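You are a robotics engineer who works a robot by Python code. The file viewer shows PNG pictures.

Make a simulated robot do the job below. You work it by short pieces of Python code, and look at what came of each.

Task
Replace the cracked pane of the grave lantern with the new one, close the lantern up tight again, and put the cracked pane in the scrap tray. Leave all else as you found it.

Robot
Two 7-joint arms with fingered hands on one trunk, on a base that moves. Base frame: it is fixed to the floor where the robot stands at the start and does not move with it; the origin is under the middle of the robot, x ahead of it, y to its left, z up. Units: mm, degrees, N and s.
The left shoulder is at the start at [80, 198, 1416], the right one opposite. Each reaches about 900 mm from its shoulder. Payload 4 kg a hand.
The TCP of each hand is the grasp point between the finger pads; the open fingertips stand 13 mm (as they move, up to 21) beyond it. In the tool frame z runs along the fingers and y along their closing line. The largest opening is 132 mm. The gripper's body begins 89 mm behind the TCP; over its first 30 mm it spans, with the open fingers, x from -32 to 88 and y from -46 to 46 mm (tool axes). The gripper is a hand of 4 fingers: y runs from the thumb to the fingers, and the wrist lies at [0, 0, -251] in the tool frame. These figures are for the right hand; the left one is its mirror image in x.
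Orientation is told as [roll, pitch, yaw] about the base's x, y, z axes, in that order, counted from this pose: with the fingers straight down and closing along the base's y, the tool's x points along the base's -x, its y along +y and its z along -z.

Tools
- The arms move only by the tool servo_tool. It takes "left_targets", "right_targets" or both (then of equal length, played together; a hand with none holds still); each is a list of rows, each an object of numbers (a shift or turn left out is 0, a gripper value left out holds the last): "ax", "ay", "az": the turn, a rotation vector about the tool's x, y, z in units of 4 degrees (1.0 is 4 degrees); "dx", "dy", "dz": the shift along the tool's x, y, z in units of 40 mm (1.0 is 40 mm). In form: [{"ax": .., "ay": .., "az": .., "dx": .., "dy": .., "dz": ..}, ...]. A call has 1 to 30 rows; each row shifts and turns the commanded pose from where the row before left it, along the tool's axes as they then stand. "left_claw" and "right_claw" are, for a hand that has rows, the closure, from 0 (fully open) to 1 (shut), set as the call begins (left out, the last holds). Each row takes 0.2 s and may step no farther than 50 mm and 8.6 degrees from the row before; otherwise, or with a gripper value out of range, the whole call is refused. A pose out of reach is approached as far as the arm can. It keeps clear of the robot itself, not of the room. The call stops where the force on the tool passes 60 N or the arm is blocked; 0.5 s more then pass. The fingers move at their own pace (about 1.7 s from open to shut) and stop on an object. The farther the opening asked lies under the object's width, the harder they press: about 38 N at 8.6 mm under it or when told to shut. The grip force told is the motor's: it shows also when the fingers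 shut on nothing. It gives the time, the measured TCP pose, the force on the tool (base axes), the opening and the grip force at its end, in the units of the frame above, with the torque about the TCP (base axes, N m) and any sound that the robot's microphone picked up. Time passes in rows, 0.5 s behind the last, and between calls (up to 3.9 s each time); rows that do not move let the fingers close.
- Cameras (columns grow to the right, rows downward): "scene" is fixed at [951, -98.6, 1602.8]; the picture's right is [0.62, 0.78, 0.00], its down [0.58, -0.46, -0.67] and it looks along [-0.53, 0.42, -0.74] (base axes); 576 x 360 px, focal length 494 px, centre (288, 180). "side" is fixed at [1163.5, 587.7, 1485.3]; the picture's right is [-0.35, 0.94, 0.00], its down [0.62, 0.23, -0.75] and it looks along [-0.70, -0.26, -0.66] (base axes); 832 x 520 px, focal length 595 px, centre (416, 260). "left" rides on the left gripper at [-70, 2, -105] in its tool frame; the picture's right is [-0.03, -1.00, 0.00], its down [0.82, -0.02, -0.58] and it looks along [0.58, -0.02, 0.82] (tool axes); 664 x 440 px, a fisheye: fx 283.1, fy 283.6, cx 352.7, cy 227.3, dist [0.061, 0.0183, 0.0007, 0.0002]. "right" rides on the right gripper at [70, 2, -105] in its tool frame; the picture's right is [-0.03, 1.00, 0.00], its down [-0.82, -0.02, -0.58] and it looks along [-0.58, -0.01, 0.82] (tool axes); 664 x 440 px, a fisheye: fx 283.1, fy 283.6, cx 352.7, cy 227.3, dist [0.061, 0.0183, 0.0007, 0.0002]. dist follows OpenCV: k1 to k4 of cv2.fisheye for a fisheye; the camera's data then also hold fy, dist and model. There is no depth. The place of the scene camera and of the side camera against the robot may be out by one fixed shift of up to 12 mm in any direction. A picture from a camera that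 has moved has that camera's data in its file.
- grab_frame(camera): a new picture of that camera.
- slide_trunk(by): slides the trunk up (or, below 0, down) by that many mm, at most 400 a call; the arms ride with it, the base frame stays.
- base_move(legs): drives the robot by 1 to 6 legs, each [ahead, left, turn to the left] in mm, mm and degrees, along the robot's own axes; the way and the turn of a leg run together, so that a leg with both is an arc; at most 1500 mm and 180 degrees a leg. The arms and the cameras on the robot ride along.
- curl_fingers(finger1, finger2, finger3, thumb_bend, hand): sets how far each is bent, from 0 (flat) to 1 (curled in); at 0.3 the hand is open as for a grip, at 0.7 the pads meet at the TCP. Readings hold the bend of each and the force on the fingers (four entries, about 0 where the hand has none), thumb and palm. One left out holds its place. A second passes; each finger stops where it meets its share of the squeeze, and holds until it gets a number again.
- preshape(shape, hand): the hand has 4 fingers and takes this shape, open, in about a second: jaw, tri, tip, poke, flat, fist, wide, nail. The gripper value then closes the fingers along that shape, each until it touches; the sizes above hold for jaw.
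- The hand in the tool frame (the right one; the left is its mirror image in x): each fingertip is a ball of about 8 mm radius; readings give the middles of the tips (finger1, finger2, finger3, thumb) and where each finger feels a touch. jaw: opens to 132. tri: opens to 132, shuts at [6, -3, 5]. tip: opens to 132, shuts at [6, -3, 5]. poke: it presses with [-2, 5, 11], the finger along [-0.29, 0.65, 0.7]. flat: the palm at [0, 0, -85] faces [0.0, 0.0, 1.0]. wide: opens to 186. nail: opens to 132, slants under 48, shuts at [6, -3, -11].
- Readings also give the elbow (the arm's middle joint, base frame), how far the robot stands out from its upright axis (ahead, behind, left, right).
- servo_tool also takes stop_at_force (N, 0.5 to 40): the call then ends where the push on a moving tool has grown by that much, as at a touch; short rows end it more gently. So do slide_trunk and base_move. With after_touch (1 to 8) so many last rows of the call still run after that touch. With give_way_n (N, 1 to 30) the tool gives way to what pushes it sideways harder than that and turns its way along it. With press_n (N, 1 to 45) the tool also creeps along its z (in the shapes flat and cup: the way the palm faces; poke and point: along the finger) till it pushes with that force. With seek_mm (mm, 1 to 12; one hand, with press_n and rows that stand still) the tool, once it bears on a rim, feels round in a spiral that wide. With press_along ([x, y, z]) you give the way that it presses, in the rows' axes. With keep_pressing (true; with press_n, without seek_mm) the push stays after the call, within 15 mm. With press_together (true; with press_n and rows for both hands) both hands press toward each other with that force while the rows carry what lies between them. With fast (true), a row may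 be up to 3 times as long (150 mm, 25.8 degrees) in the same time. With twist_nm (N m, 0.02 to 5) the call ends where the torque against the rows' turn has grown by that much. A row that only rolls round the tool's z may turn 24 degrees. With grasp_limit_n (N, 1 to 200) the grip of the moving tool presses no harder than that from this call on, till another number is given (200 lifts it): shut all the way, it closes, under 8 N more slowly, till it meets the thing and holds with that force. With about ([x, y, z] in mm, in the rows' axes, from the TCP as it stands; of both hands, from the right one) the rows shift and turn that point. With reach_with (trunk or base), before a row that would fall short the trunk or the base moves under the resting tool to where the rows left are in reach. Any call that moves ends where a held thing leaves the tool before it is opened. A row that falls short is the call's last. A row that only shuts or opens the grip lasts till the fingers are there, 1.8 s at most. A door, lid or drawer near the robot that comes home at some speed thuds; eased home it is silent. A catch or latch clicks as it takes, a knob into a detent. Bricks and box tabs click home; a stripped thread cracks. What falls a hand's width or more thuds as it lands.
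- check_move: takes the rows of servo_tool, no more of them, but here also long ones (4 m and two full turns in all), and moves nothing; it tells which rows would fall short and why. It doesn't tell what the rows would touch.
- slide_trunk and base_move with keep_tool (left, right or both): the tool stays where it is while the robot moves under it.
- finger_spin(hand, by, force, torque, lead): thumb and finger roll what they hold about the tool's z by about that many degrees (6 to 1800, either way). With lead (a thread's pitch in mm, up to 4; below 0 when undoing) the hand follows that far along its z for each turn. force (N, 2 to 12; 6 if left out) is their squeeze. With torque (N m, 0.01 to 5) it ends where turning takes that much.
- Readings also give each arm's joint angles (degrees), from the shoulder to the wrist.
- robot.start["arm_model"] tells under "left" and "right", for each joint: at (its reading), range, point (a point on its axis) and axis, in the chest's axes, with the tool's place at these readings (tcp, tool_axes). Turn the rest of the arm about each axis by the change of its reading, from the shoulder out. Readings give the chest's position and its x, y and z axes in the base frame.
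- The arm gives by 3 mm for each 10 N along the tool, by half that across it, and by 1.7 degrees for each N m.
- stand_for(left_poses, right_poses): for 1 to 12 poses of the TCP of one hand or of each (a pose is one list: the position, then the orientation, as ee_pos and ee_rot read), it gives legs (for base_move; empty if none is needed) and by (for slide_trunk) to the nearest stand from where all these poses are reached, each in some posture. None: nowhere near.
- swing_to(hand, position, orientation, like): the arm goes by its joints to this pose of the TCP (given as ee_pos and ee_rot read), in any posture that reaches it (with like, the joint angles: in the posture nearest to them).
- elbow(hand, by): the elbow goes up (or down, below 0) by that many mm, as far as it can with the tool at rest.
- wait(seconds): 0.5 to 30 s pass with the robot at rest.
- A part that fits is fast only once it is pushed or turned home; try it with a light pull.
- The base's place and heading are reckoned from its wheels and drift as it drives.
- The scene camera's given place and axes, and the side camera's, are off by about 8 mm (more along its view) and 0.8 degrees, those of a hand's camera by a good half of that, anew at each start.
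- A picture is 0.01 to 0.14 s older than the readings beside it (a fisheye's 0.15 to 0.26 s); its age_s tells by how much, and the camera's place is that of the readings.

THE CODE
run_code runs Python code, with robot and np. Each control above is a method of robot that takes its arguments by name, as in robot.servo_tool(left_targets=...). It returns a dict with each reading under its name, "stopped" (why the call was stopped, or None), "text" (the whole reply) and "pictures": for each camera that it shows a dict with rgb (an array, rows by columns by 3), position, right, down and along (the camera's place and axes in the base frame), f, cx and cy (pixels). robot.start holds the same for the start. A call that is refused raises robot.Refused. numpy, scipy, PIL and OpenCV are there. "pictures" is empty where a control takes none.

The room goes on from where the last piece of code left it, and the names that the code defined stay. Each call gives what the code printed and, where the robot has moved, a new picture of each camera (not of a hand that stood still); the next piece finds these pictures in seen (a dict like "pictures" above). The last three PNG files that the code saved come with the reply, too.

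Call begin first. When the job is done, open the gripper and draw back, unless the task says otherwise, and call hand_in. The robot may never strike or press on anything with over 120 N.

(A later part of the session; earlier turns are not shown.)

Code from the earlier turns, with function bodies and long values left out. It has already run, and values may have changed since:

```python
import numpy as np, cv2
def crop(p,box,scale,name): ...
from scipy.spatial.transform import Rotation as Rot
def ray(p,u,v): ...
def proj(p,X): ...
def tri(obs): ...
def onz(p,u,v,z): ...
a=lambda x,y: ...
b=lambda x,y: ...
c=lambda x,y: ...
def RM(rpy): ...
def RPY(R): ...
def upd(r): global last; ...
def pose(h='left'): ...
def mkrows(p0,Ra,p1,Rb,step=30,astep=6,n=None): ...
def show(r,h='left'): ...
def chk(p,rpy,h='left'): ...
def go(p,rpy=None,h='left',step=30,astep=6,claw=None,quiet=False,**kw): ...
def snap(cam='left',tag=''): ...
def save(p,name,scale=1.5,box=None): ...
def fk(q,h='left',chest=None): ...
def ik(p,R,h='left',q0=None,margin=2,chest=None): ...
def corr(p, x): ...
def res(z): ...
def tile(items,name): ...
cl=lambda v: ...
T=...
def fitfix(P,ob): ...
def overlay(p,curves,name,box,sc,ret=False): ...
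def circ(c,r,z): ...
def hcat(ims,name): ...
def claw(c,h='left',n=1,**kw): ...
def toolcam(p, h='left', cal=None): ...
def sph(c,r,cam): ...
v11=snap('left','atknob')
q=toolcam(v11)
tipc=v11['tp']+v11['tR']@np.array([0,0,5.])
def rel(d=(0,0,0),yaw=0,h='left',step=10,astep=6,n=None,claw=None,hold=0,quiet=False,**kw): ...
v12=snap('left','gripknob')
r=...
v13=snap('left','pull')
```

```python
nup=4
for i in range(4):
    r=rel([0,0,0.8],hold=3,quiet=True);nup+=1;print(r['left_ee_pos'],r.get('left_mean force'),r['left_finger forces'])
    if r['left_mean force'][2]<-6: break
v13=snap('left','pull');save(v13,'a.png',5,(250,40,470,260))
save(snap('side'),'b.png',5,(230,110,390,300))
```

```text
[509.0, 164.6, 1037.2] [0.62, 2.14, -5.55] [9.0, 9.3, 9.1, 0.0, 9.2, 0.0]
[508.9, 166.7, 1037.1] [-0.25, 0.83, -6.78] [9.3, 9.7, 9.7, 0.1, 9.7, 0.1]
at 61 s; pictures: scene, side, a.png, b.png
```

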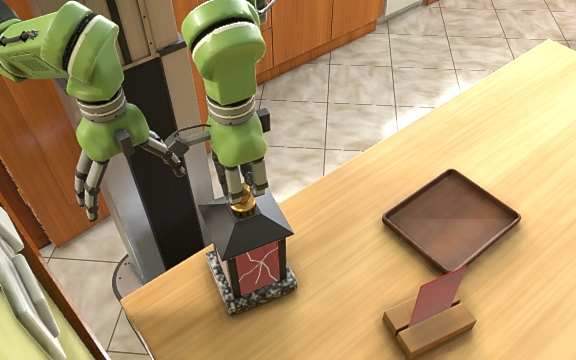

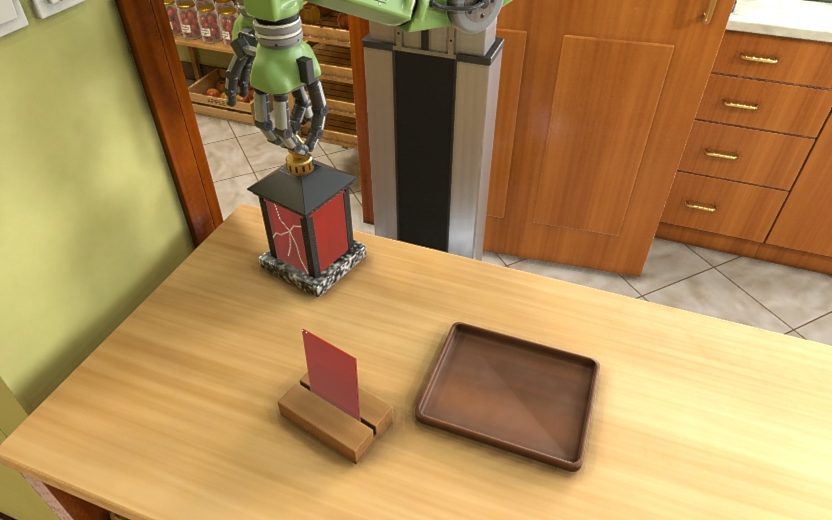

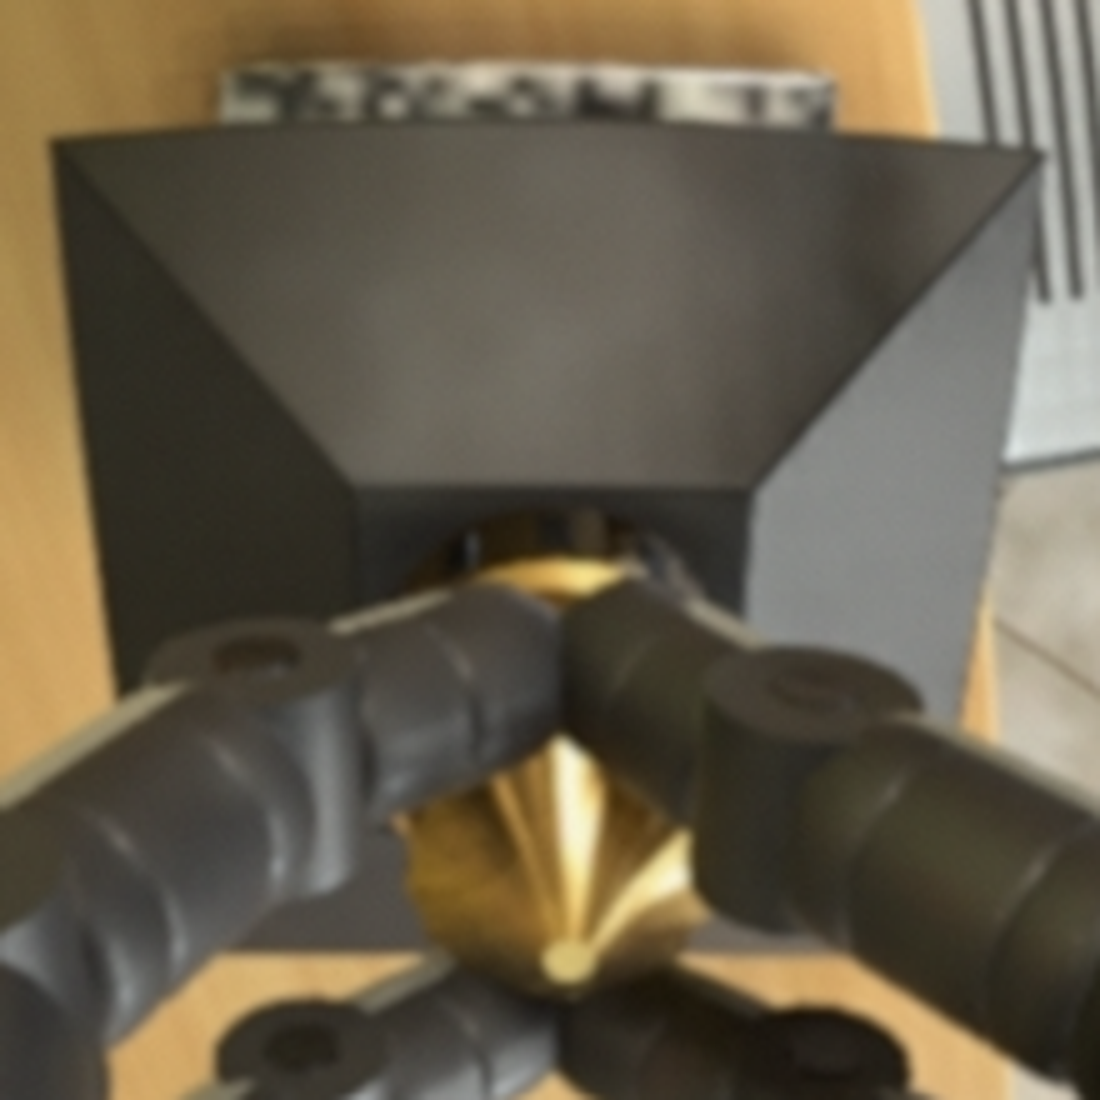

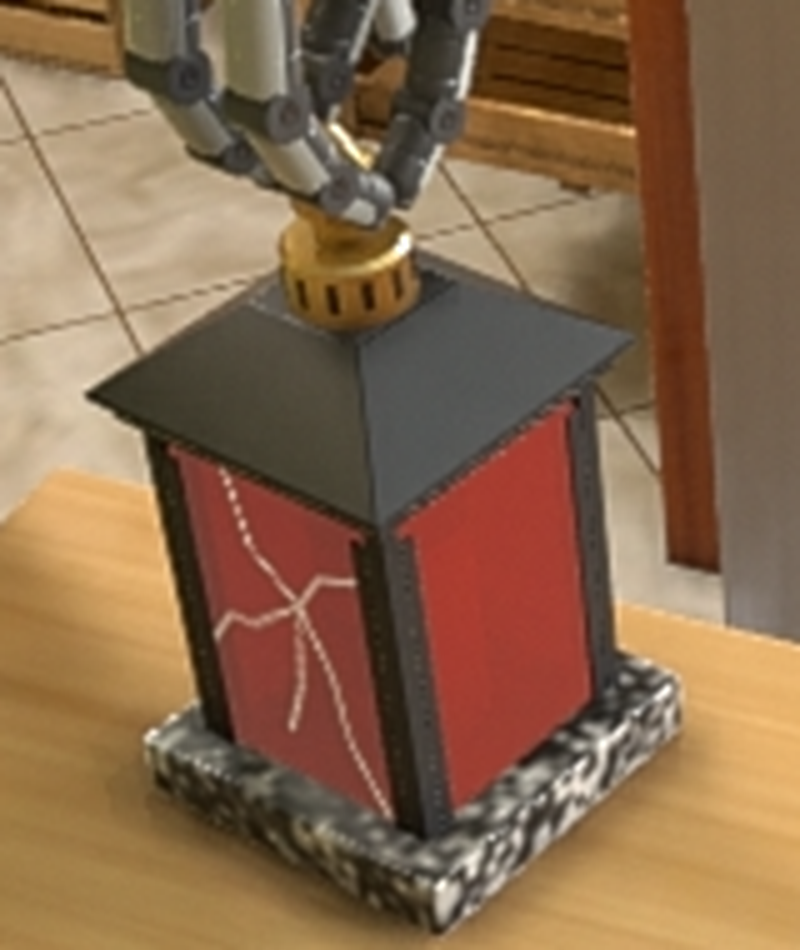

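```python
r=rel([0,0,-3.2],hold=3);
r=rel([-15,-20,0],h='right',claw=0.7,hold=4)
for i in range(5):
    r=rel(yaw=4,hold=2,quiet=True,astep=2);print(r['left_ee_pos'],r['left_ee_rot'],r.get('left_mean force'),r['left_wrist_torque'],r['left_finger forces'],r['stopped'])
    if abs(r['left_wrist_torque'][2])>0.5: break
v14=snap('left','turn');save(v14,'a.png',5,(250,40,470,260))
save(snap('side'),'b.png',5,(230,110,390,300))
```

```text
t 62.3 stop: None pos [508.9, 166.7, 1036.6] rot [-0.1, -0.1, -104.2] F [-0.6, 1.1, -0.3] T [0.02, -0.02, -0.04] w 0.0 g 8.5 ff [9.8, 10.3, 10.2, 0.0, 10.3, 0.1]
   >> left_touch: [[-14.8, 1.8, 4.8], [15.5, 0.6, 4.8], [15.0, -4.8, 5.8], [-16.9, -3.8, 5.3]]
t 64.2 stop: None pos [360.9, 27.7, 1016.1] rot [0.1, -0.1, -0.1] F [-0.8, 0.4, -0.7] T [0.01, 0.0, -0.01] w 39.1 g 0.1 ff [0.0, 0.0, 0.0, 0.0, 0.0, 0.0]
   >> left_touch: [[-15.1, 1.3, 5.4], [15.3, 0.7, 5.7], [15.2, -4.9, 4.9], [-16.5, -3.4, 4.6]]
[508.6, 166.8, 1036.7] [-0.2, 0.1, -100.2] [1.42, 1.1, -0.79] [-0.01, -0.04, -0.05] [10.5, 10.7, 9.9, 0.1, 10.1, 0.0] None
[508.6, 167.0, 1036.7] [0.1, 0.0, -95.9] [2.17, 1.22, -0.35] [-0.02, -0.03, -0.03] [10.6, 10.7, 10.0, 0.0, 10.5, 0.1] None
[508.7, 167.0, 1036.7] [-0.1, 0.0, -92.2] [1.35, 2.33, -0.04] [0.02, -0.03, -0.04] [10.3, 10.9, 10.4, 0.1, 10.4, 0.0] None
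[508.6, 167.1, 1036.7] [-0.1, 0.0, -88.3] [1.59, 1.97, -0.21] [0.04, 0.02, -0.01] [10.4, 11.0, 10.3, 0.1, 10.4, 0.0] None
[508.6, 167.1, 1036.7] [0.0, 0.0, -84.1] [1.98, 4.02, -0.3] [0.03, -0.06, -0.06] [10.2, 11.5, 10.4, 0.1, 9.9, 0.0] None
at 69 s; pictures: scene, right, left, side, a.png, b.png
```

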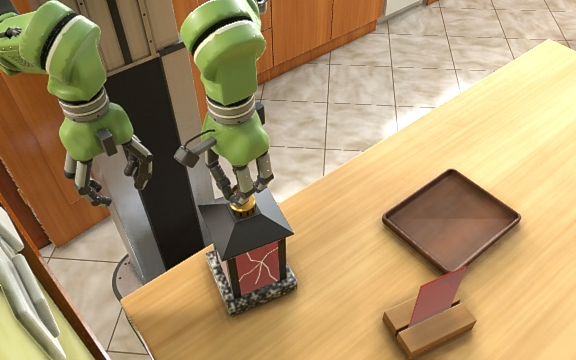

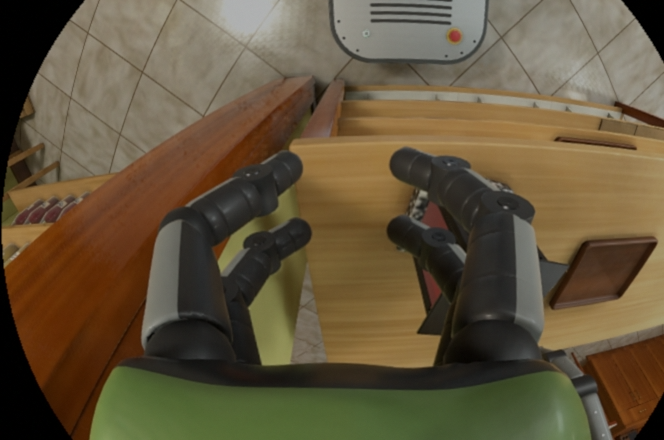

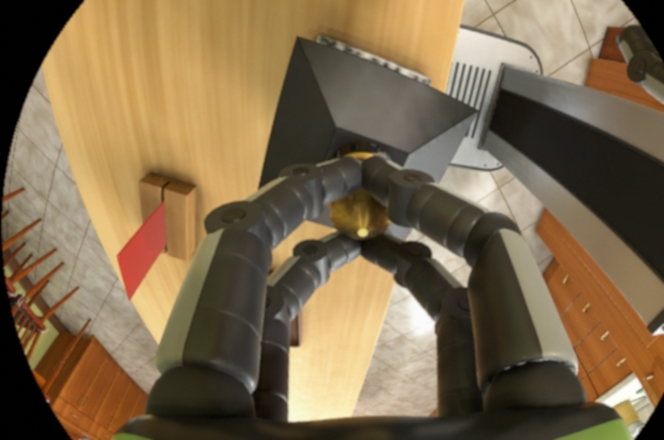

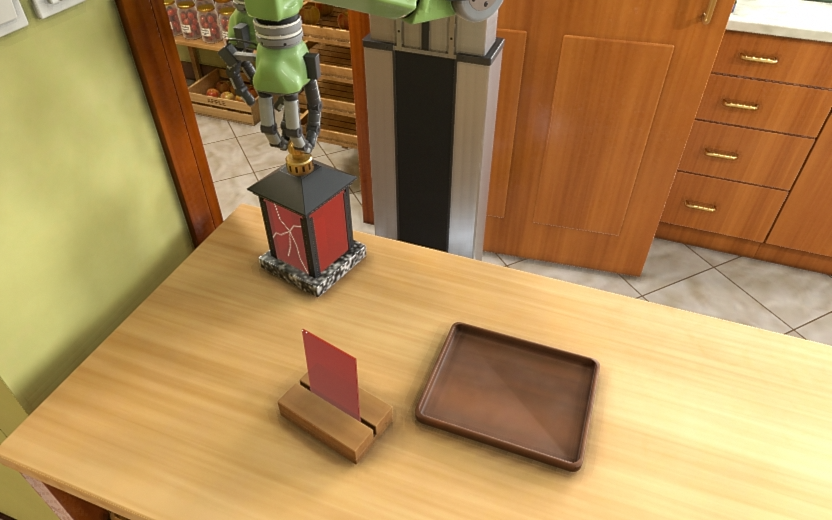

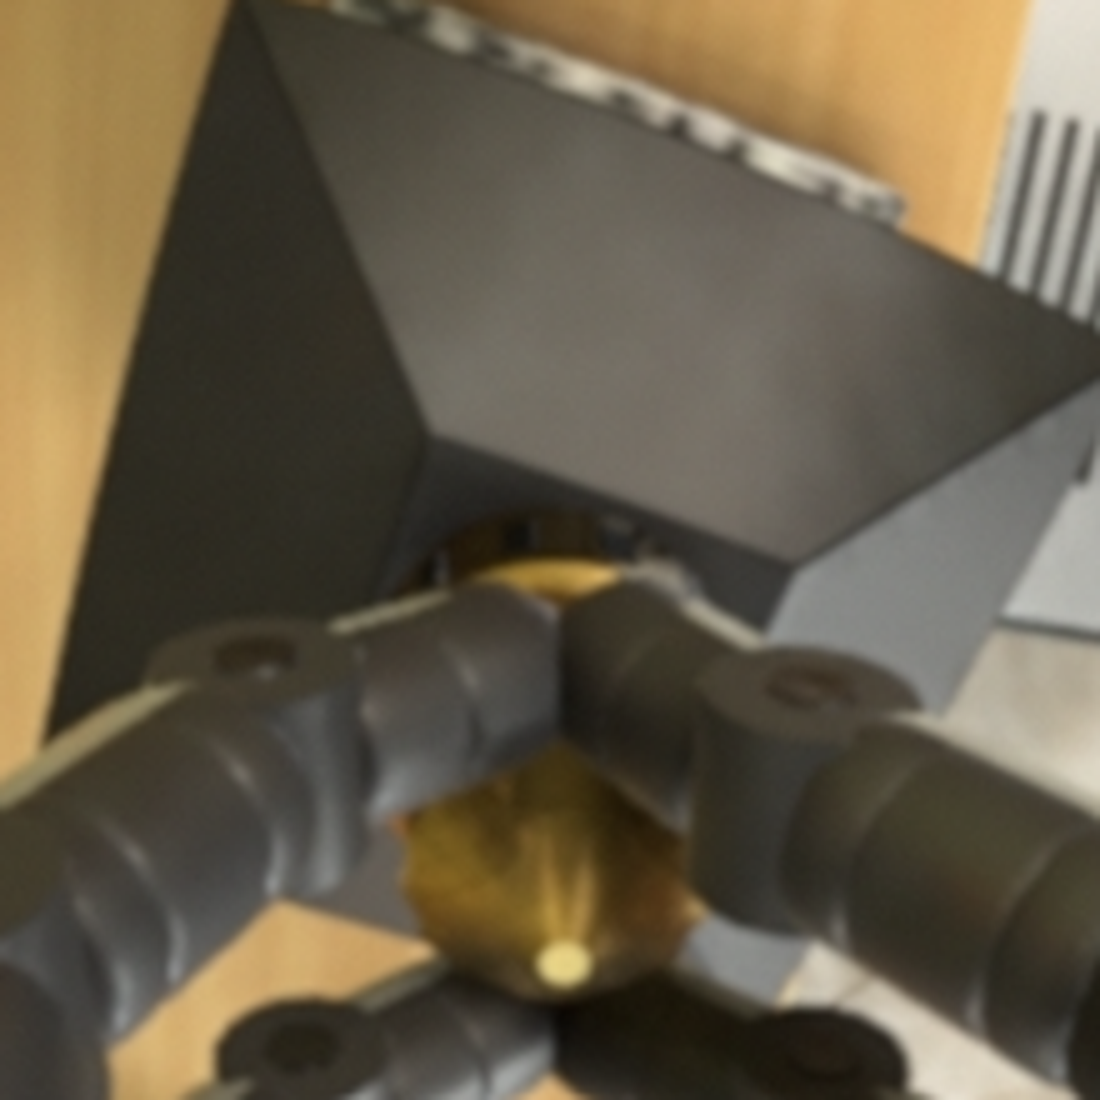

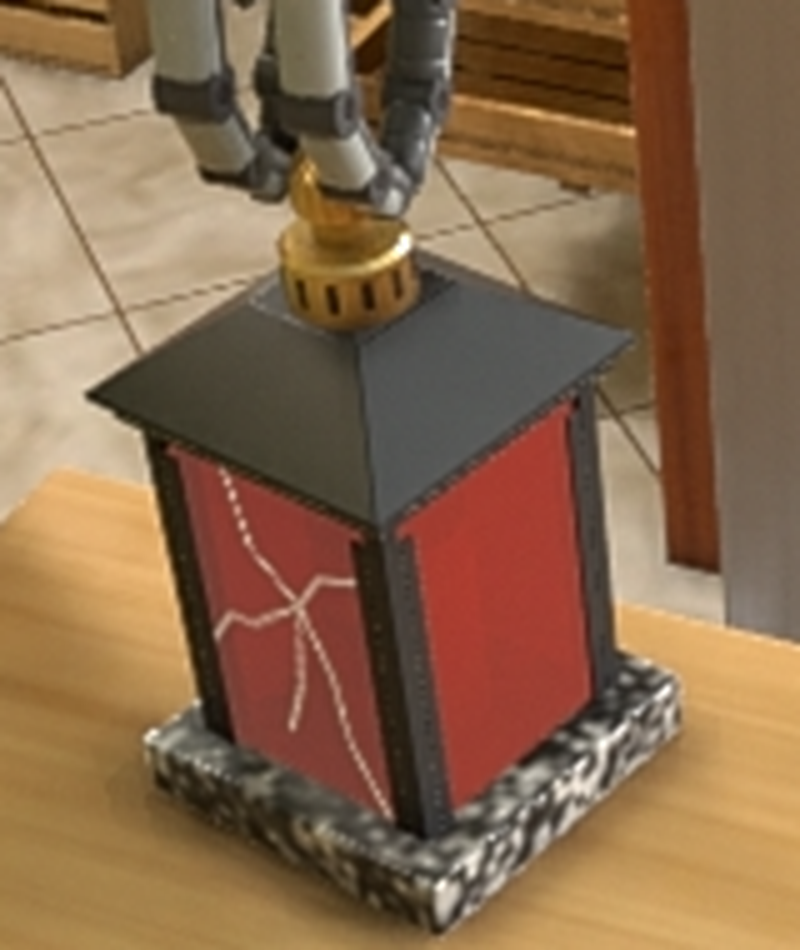

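```python
ims=[(v14,(320,180,400,250),5)]
for i in range(2):
    r=rel(yaw=11,hold=2,quiet=True,astep=4);print(r['left_ee_pos'],r['left_ee_rot'],r.get('left_mean force'),r['left_wrist_torque'],r['left_finger forces'],r['stopped'])
    ims.append((snap('left','turn'),(320,180,400,250),5))
tile(ims,'a.png')
for i in range(2):
    r=rel(yaw=18,hold=2,quiet=True,astep=6);print(r['left_ee_pos'],r['left_ee_rot'],r.get('left_mean force'),r['left_wrist_torque'],r['left_finger forces'],r['stopped'])
print(r['left_joint angles'],[l for l in r['text'].split('\n') if 'allow' in l])
```

```text
[508.6, 165.6, 1036.4] [0.0, 0.1, -73.3] [1.39, 2.27, 0.24] [0.04, 0.0, 0.01] [10.6, 11.2, 10.1, 0.1, 10.4, 0.0] None
[508.4, 165.8, 1036.3] [-0.1, 0.2, -62.0] [2.55, 1.77, -0.28] [0.0, -0.03, -0.02] [11.2, 11.4, 10.0, 0.1, 10.5, 0.0] None
[508.1, 166.0, 1036.6] [-0.1, 0.4, -44.1] [0.64, 3.5, -0.96] [0.01, -0.02, -0.01] [11.1, 12.0, 10.1, 0.0, 10.3, 0.0] None
[509.1, 166.9, 1037.3] [-0.2, 0.0, -26.0] [-0.79, 3.91, -0.16] [0.0, -0.01, -0.04] [11.5, 12.1, 10.2, 0.1, 10.5, 0.0] None
[-36.4, -26.6, 91.9, 45.4, 56.6, -143.4, 156.7] ["left joints allow a turn about the tool's z of: [340.0, -10.0]"]
at 74 s; pictures: scene, left, side, a.png
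```

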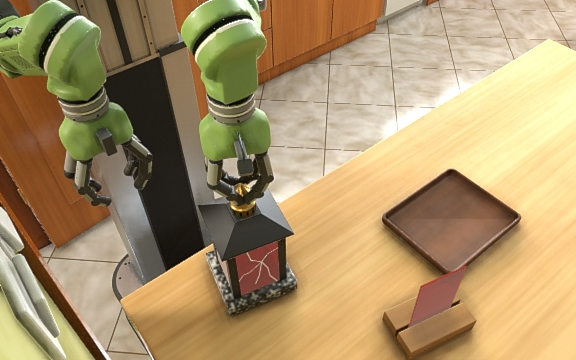

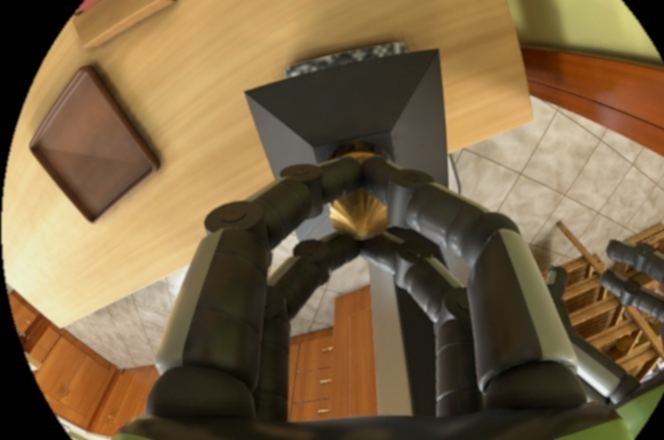

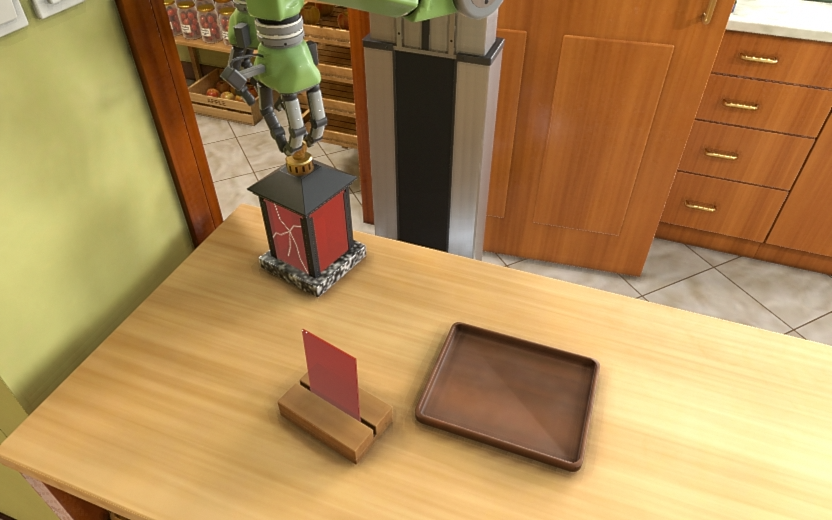

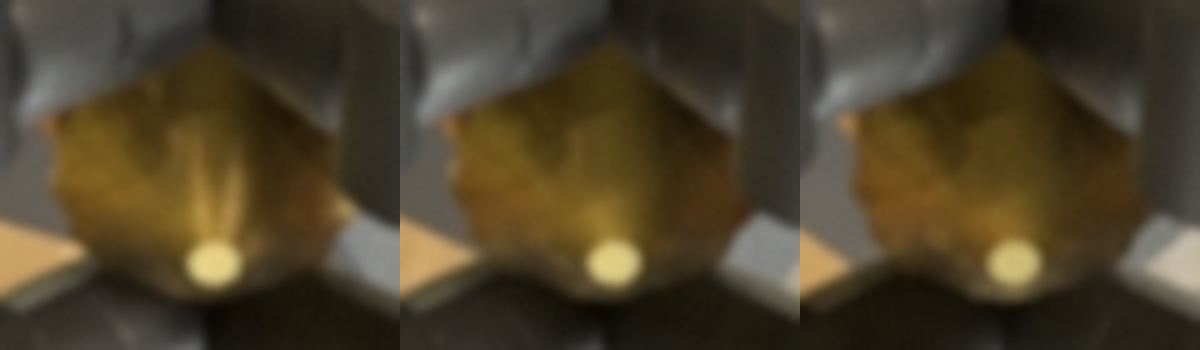

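```python
def roll(deg,dz=0,per=15,h='left',hold=0,**kw):
    # deg>0: anticlockwise from above (tool z down); dz>0: up
    n=int(np.ceil(abs(deg)/per));rows=[dict(az=-deg/n/4,dz=-dz/n/40)]*n+[{}]*hold
    r=upd(robot.servo_tool(**{h+'_targets':rows},**kw));return r
def brief(r,h='left'):
    print(r['clock'],r[h+'_ee_pos'],r[h+'_ee_rot'],'F',r.get(h+'_mean force') or r[h+'_force'],'T',r[h+'_wrist_torque'],'ff',r[h+'_finger forces'],'w',r[h+'_gripper_width'],'j7',r[h+'_joint angles'][6],r['stopped'])
    for l in r['text'].split('\n'):
        if any(w in l.lower() for w in ['sound','click','thud','heard','short','crack']): print('   >>',l)
turned=78
r=claw(0.62);brief(r)
r=roll(-160,per=20);brief(r)
v15=snap('left','back');save(v15,'a.png',5,(250,110,470,300))
r=roll(-160,per=20);brief(r)
v16=snap('left','back');save(v16,'b.png',5,(250,110,470,300))
```

```text
75.0 [507.4, 165.0, 1037.7] [-0.2, 0.0, -26.0] F [-0.51, 1.27, -0.88] T [0.0, 0.03, 0.0] ff [0.0, 0.0, 0.1, 0.1, 0.0, 0.0] w 51.1 j7 156.7 None
77.1 [508.8, 166.8, 1037.0] [0.0, 0.0, 173.8] F [-0.4, -0.3, -0.8] T [-0.01, -0.03, -0.01] ff [0.0, 0.0, 0.0, 0.0, 0.1, 0.1] w 50.8 j7 4.1 None
79.3 [508.9, 165.6, 1038.2] [0.0, 0.1, 13.8] F [0.6, 0.6, -1.4] T [0.02, -0.01, 0.01] ff [0.1, 0.0, 0.0, 0.0, 0.1, 0.0] w 50.8 j7 -153.8 None
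at 79 s; pictures: scene, left, side, a.png, b.png
```

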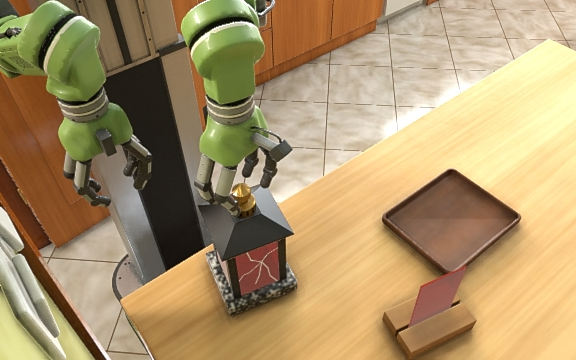

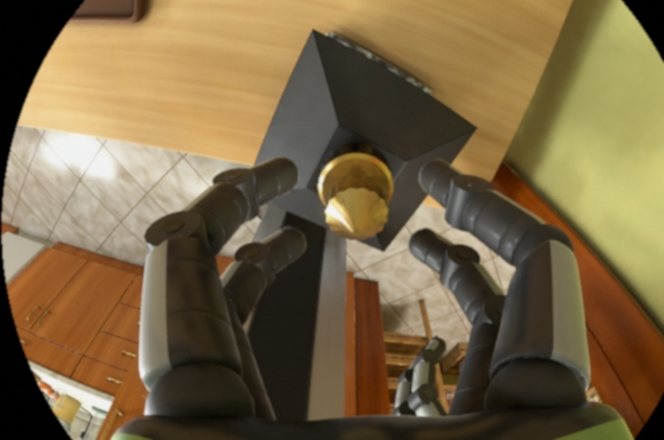

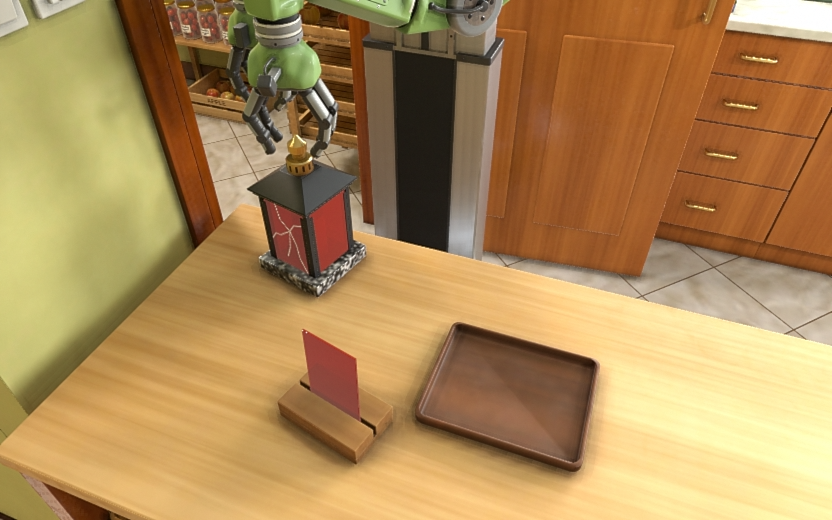

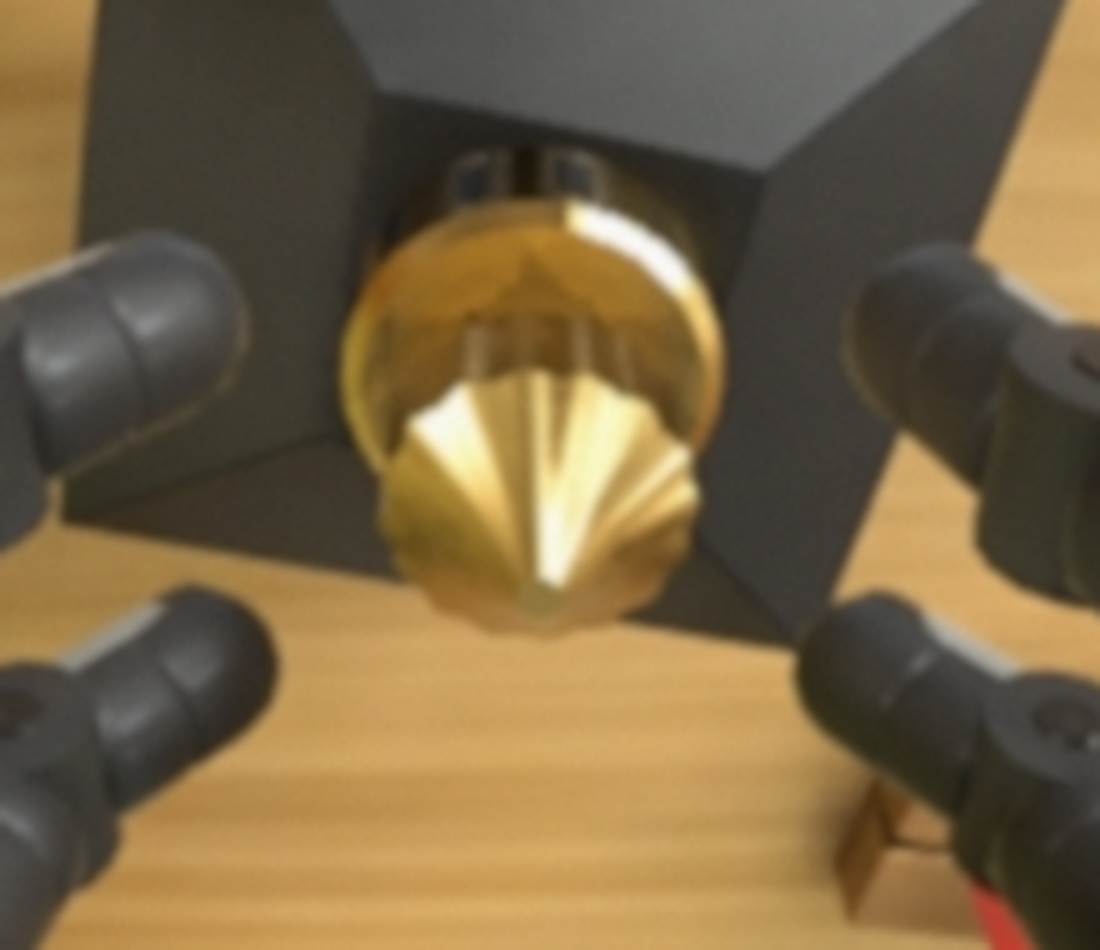

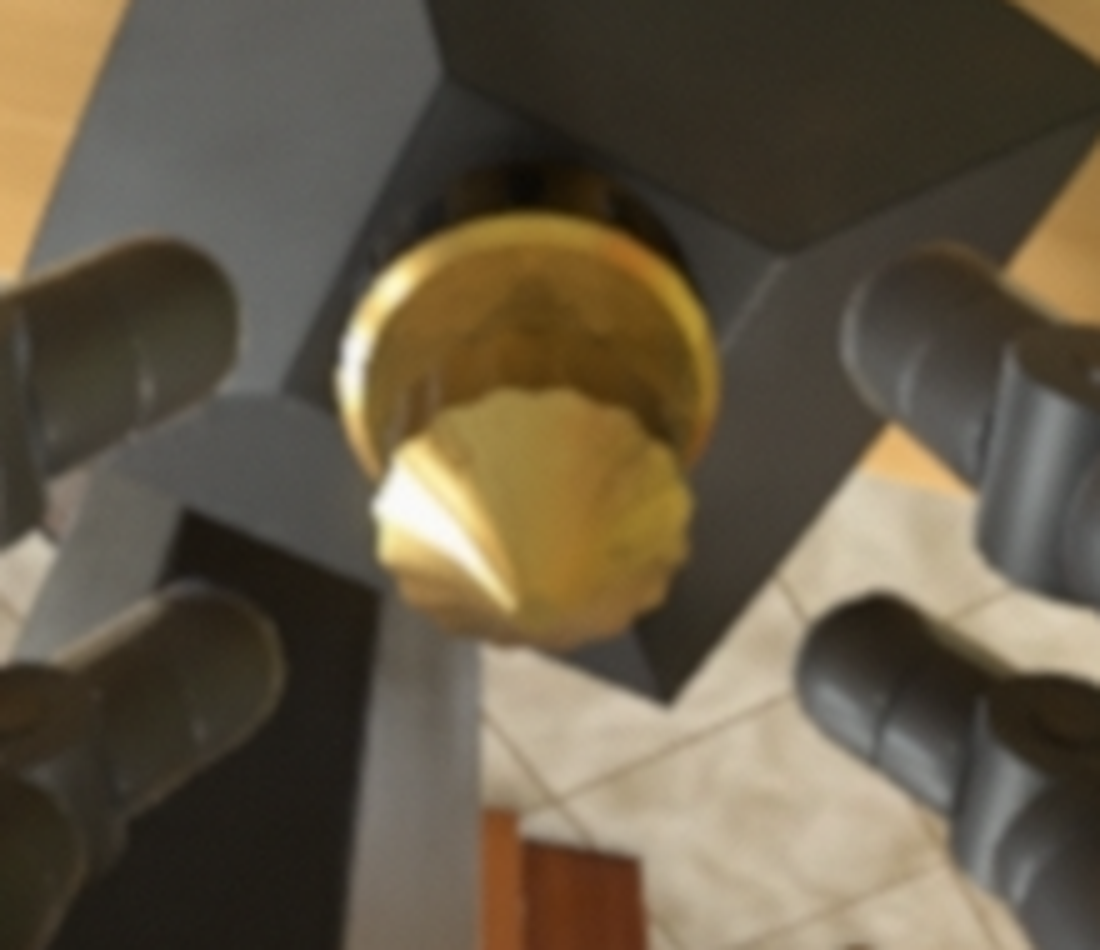

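```python
r=rel([0,0.4,-0.5],quiet=True)
r=claw(1.0,grasp_limit_n=8);r=upd(robot.wait(seconds=1.5));brief(r)
for i in range(4):
    fz=r['left_mean force'][2]
    r=roll(80,dz=0.4+np.clip((fz+1)/4,-0.3,0.8),hold=3);turned+=80;brief(r)
    if r['stopped']: break
save(snap('left'),'a.png',5,(250,110,470,300))
save(snap('side'),'b.png',6,(230,80,380,220))
```

```text
83.5 [508.0, 166.0, 1036.4] [0.0, 0.1, 13.9] F [-0.72, -0.41, 0.16] T [0.01, -0.03, 0.03] ff [6.2, 6.2, 7.4, 0.0, 6.5, 0.0] w 0.0 j7 -153.7 None
85.3 [508.4, 165.9, 1036.7] [0.5, 0.0, 94.2] F [-0.95, -2.42, -2.06] T [0.0, 0.0, -0.02] ff [8.8, 8.4, 10.6, 0.0, 8.2, 0.0] w 0.0 j7 -85.3 None
87.2 [507.5, 167.2, 1038.1] [0.1, -0.2, 174.2] F [-1.47, -2.0, -1.09] T [0.0, 0.02, -0.02] ff [11.0, 8.5, 10.4, 0.0, 9.4, 0.0] w 0.0 j7 -4.6 None
89.1 [507.4, 167.1, 1038.4] [-0.2, -0.3, -105.9] F [-1.6, -1.59, -1.05] T [-0.03, 0.03, -0.04] ff [10.8, 8.2, 11.0, 0.0, 10.0, 0.0] w 0.0 j7 77.1 None
91.2 [507.3, 167.2, 1038.6] [-0.3, 0.2, -25.8] F [-1.92, 1.77, 0.0] T [0.01, 0.02, -0.01] ff [10.6, 9.2, 12.8, 0.0, 10.0, 0.0] w 0.0 j7 156.1 None
at 91 s; pictures: scene, left, side, a.png, b.png
```

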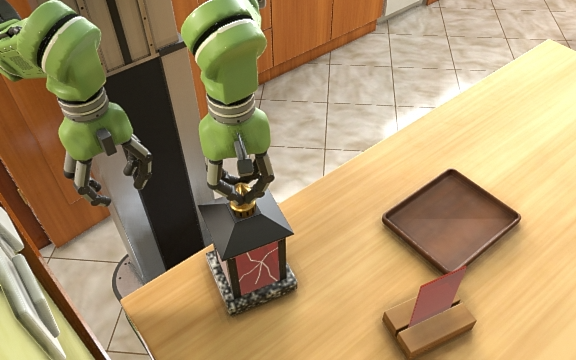

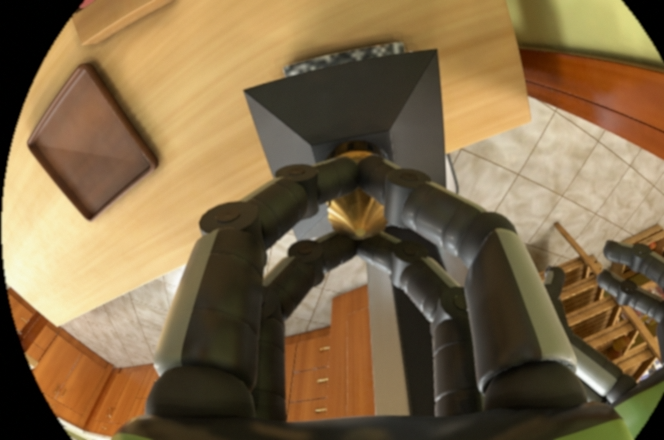

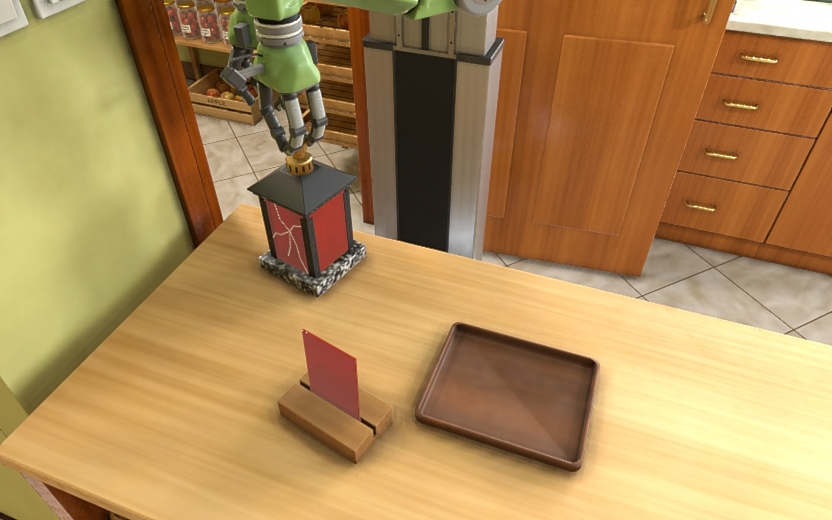

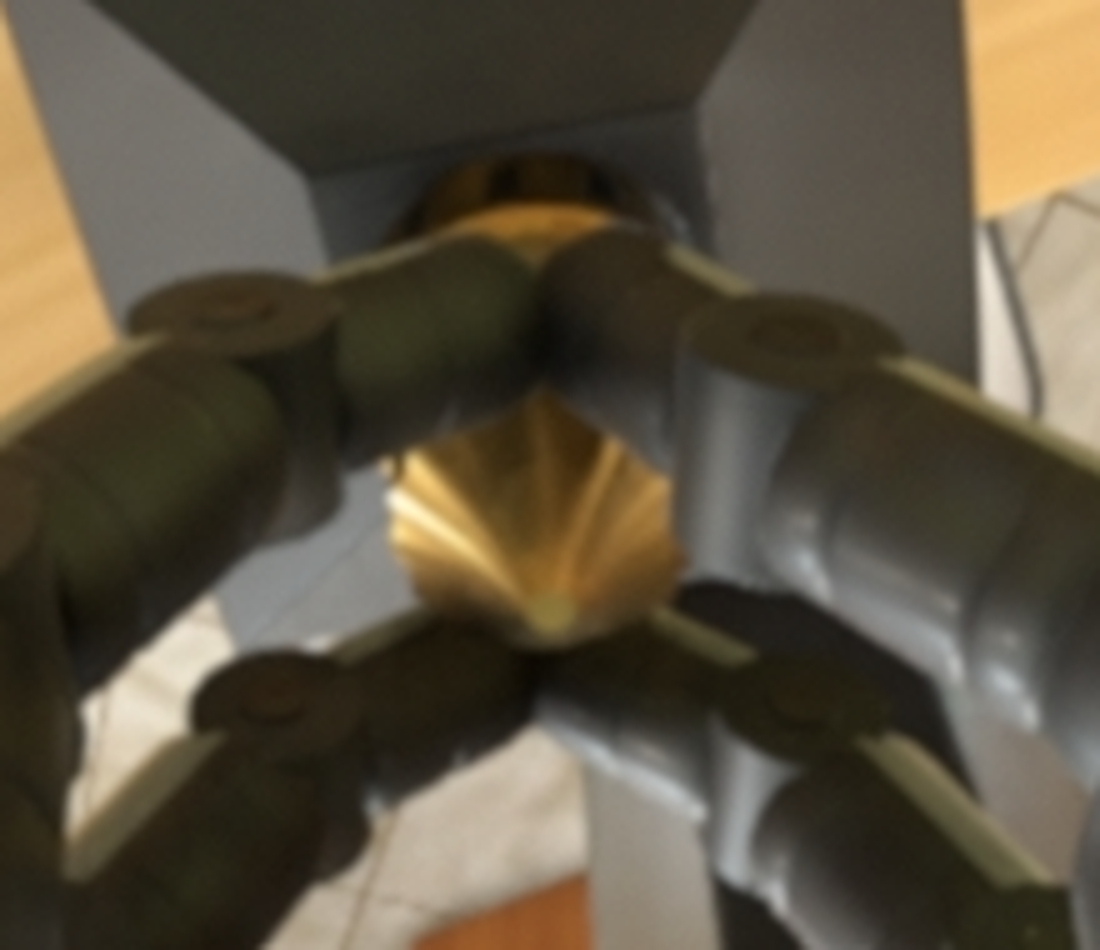

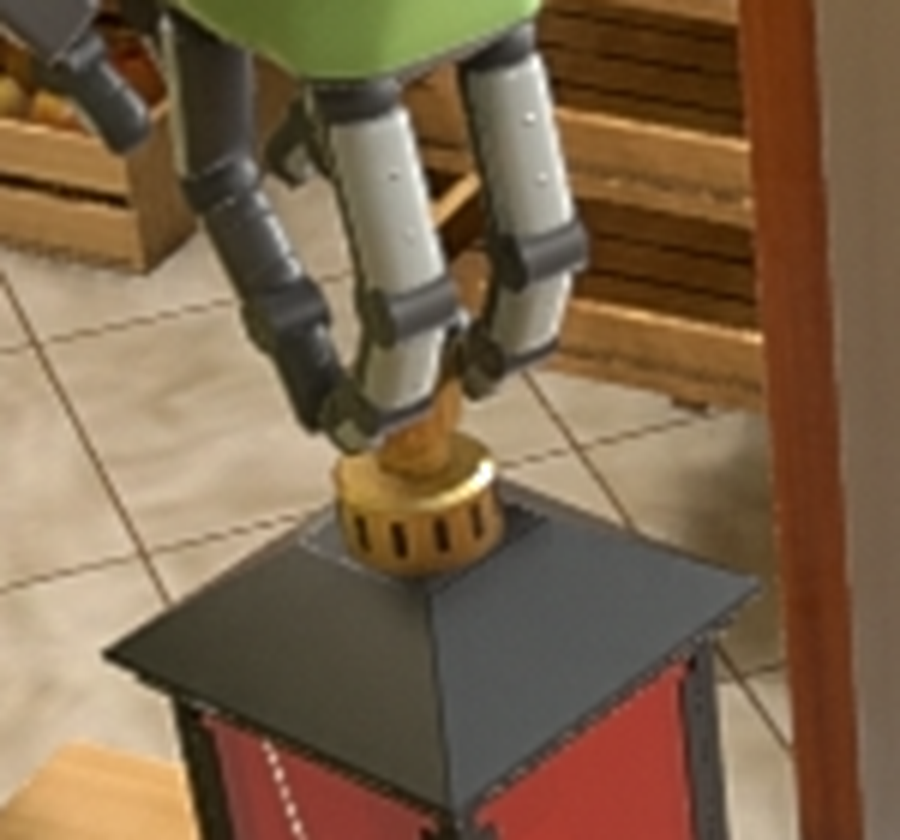

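```python
def pulltest(maxn=5,step=0.8,thr=-3):
    up=0
    for i in range(maxn):
        r=rel([0,0,step],hold=3,quiet=True);up+=step;print('  pull',round(up,1),r['left_ee_pos'],r['left_mean force'])
        if r['left_mean force'][2]<thr:
            rel([0,0,-up*0.6],hold=1,quiet=True);return False
    return True
def stroke(dxy=(0,0),dz=0):
    global turned
    r=claw(0.66)
    r=roll(-320,per=20)
    if any(dxy) or dz: r=rel([dxy[0],dxy[1],dz],quiet=True)
    p=snap('left','open')
    r=claw(1.0,grasp_limit_n=8);r=upd(robot.wait(seconds=1.5));brief(r)
    for i in range(4):
        fz=r['left_mean force'][2]
        r=roll(80,dz=0.4+np.clip((fz+1)/4,-0.3,0.8),hold=3);turned+=80;brief(r)
        if r['stopped']: break
    return p
free=pulltest();print(free)
if not free:
    p=stroke((-0.2,0),-0.5);free=pulltest();print(free,turned)
    save(p,'c.png',5,(250,110,470,300))
save(snap('left'),'a.png',5,(250,110,470,300))
save(snap('side'),'b.png',6,(230,80,380,220))
```

```text
pull 0.8 [506.5, 166.0, 1038.6] [-2.35, 1.58, -2.53]
  pull 1.6 [506.5, 166.0, 1038.6] [-2.08, 1.49, -2.38]
  pull 2.4 [506.6, 166.2, 1039.1] [-1.95, -0.04, -5.45]
False
103.6 [508.5, 166.8, 1039.7] [0.2, 0.0, 14.1] F [-1.32, -0.2, -0.04] T [0.0, -0.01, 0.02] ff [9.5, 8.8, 8.4, 0.0, 9.3, 0.1] w 0.1 j7 -151.6 None
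105.5 [508.7, 166.3, 1039.5] [0.3, 0.1, 94.3] F [-2.56, -0.23, 0.04] T [0.0, -0.01, -0.04] ff [11.7, 10.3, 9.8, 0.1, 9.7, 0.0] w 0.1 j7 -82.9 None
107.9 [508.3, 165.7, 1040.9] [0.2, -0.3, 173.8] F [-1.82, 0.89, -0.63] T [0.01, 0.0, -0.03] ff [11.5, 9.7, 9.7, 0.1, 10.7, 0.0] w 0.1 j7 -1.6 None
109.8 [507.8, 166.3, 1039.9] [-0.3, -0.1, -106.2] F [-1.97, -0.02, -2.6] T [0.0, 0.04, -0.02] ff [12.8, 9.4, 11.8, 0.0, 10.4, 0.0] w 0.1 j7 76.8 None
111.7 [507.6, 166.5, 1040.0] [-0.4, 0.2, -25.8] F [-2.88, 1.24, -0.5] T [0.01, 0.01, -0.03] ff [12.1, 10.5, 13.1, 0.0, 0.0, 0.1] w 0.1 j7 156.8 None
  pull 0.8 [507.6, 166.6, 1040.2] [-1.16, 0.09, -2.18]
  pull 1.6 [507.6, 166.5, 1040.4] [-2.36, 0.85, -4.36]
False 718
at 114 s; pictures: scene, side, c.png, a.png, b.png
```

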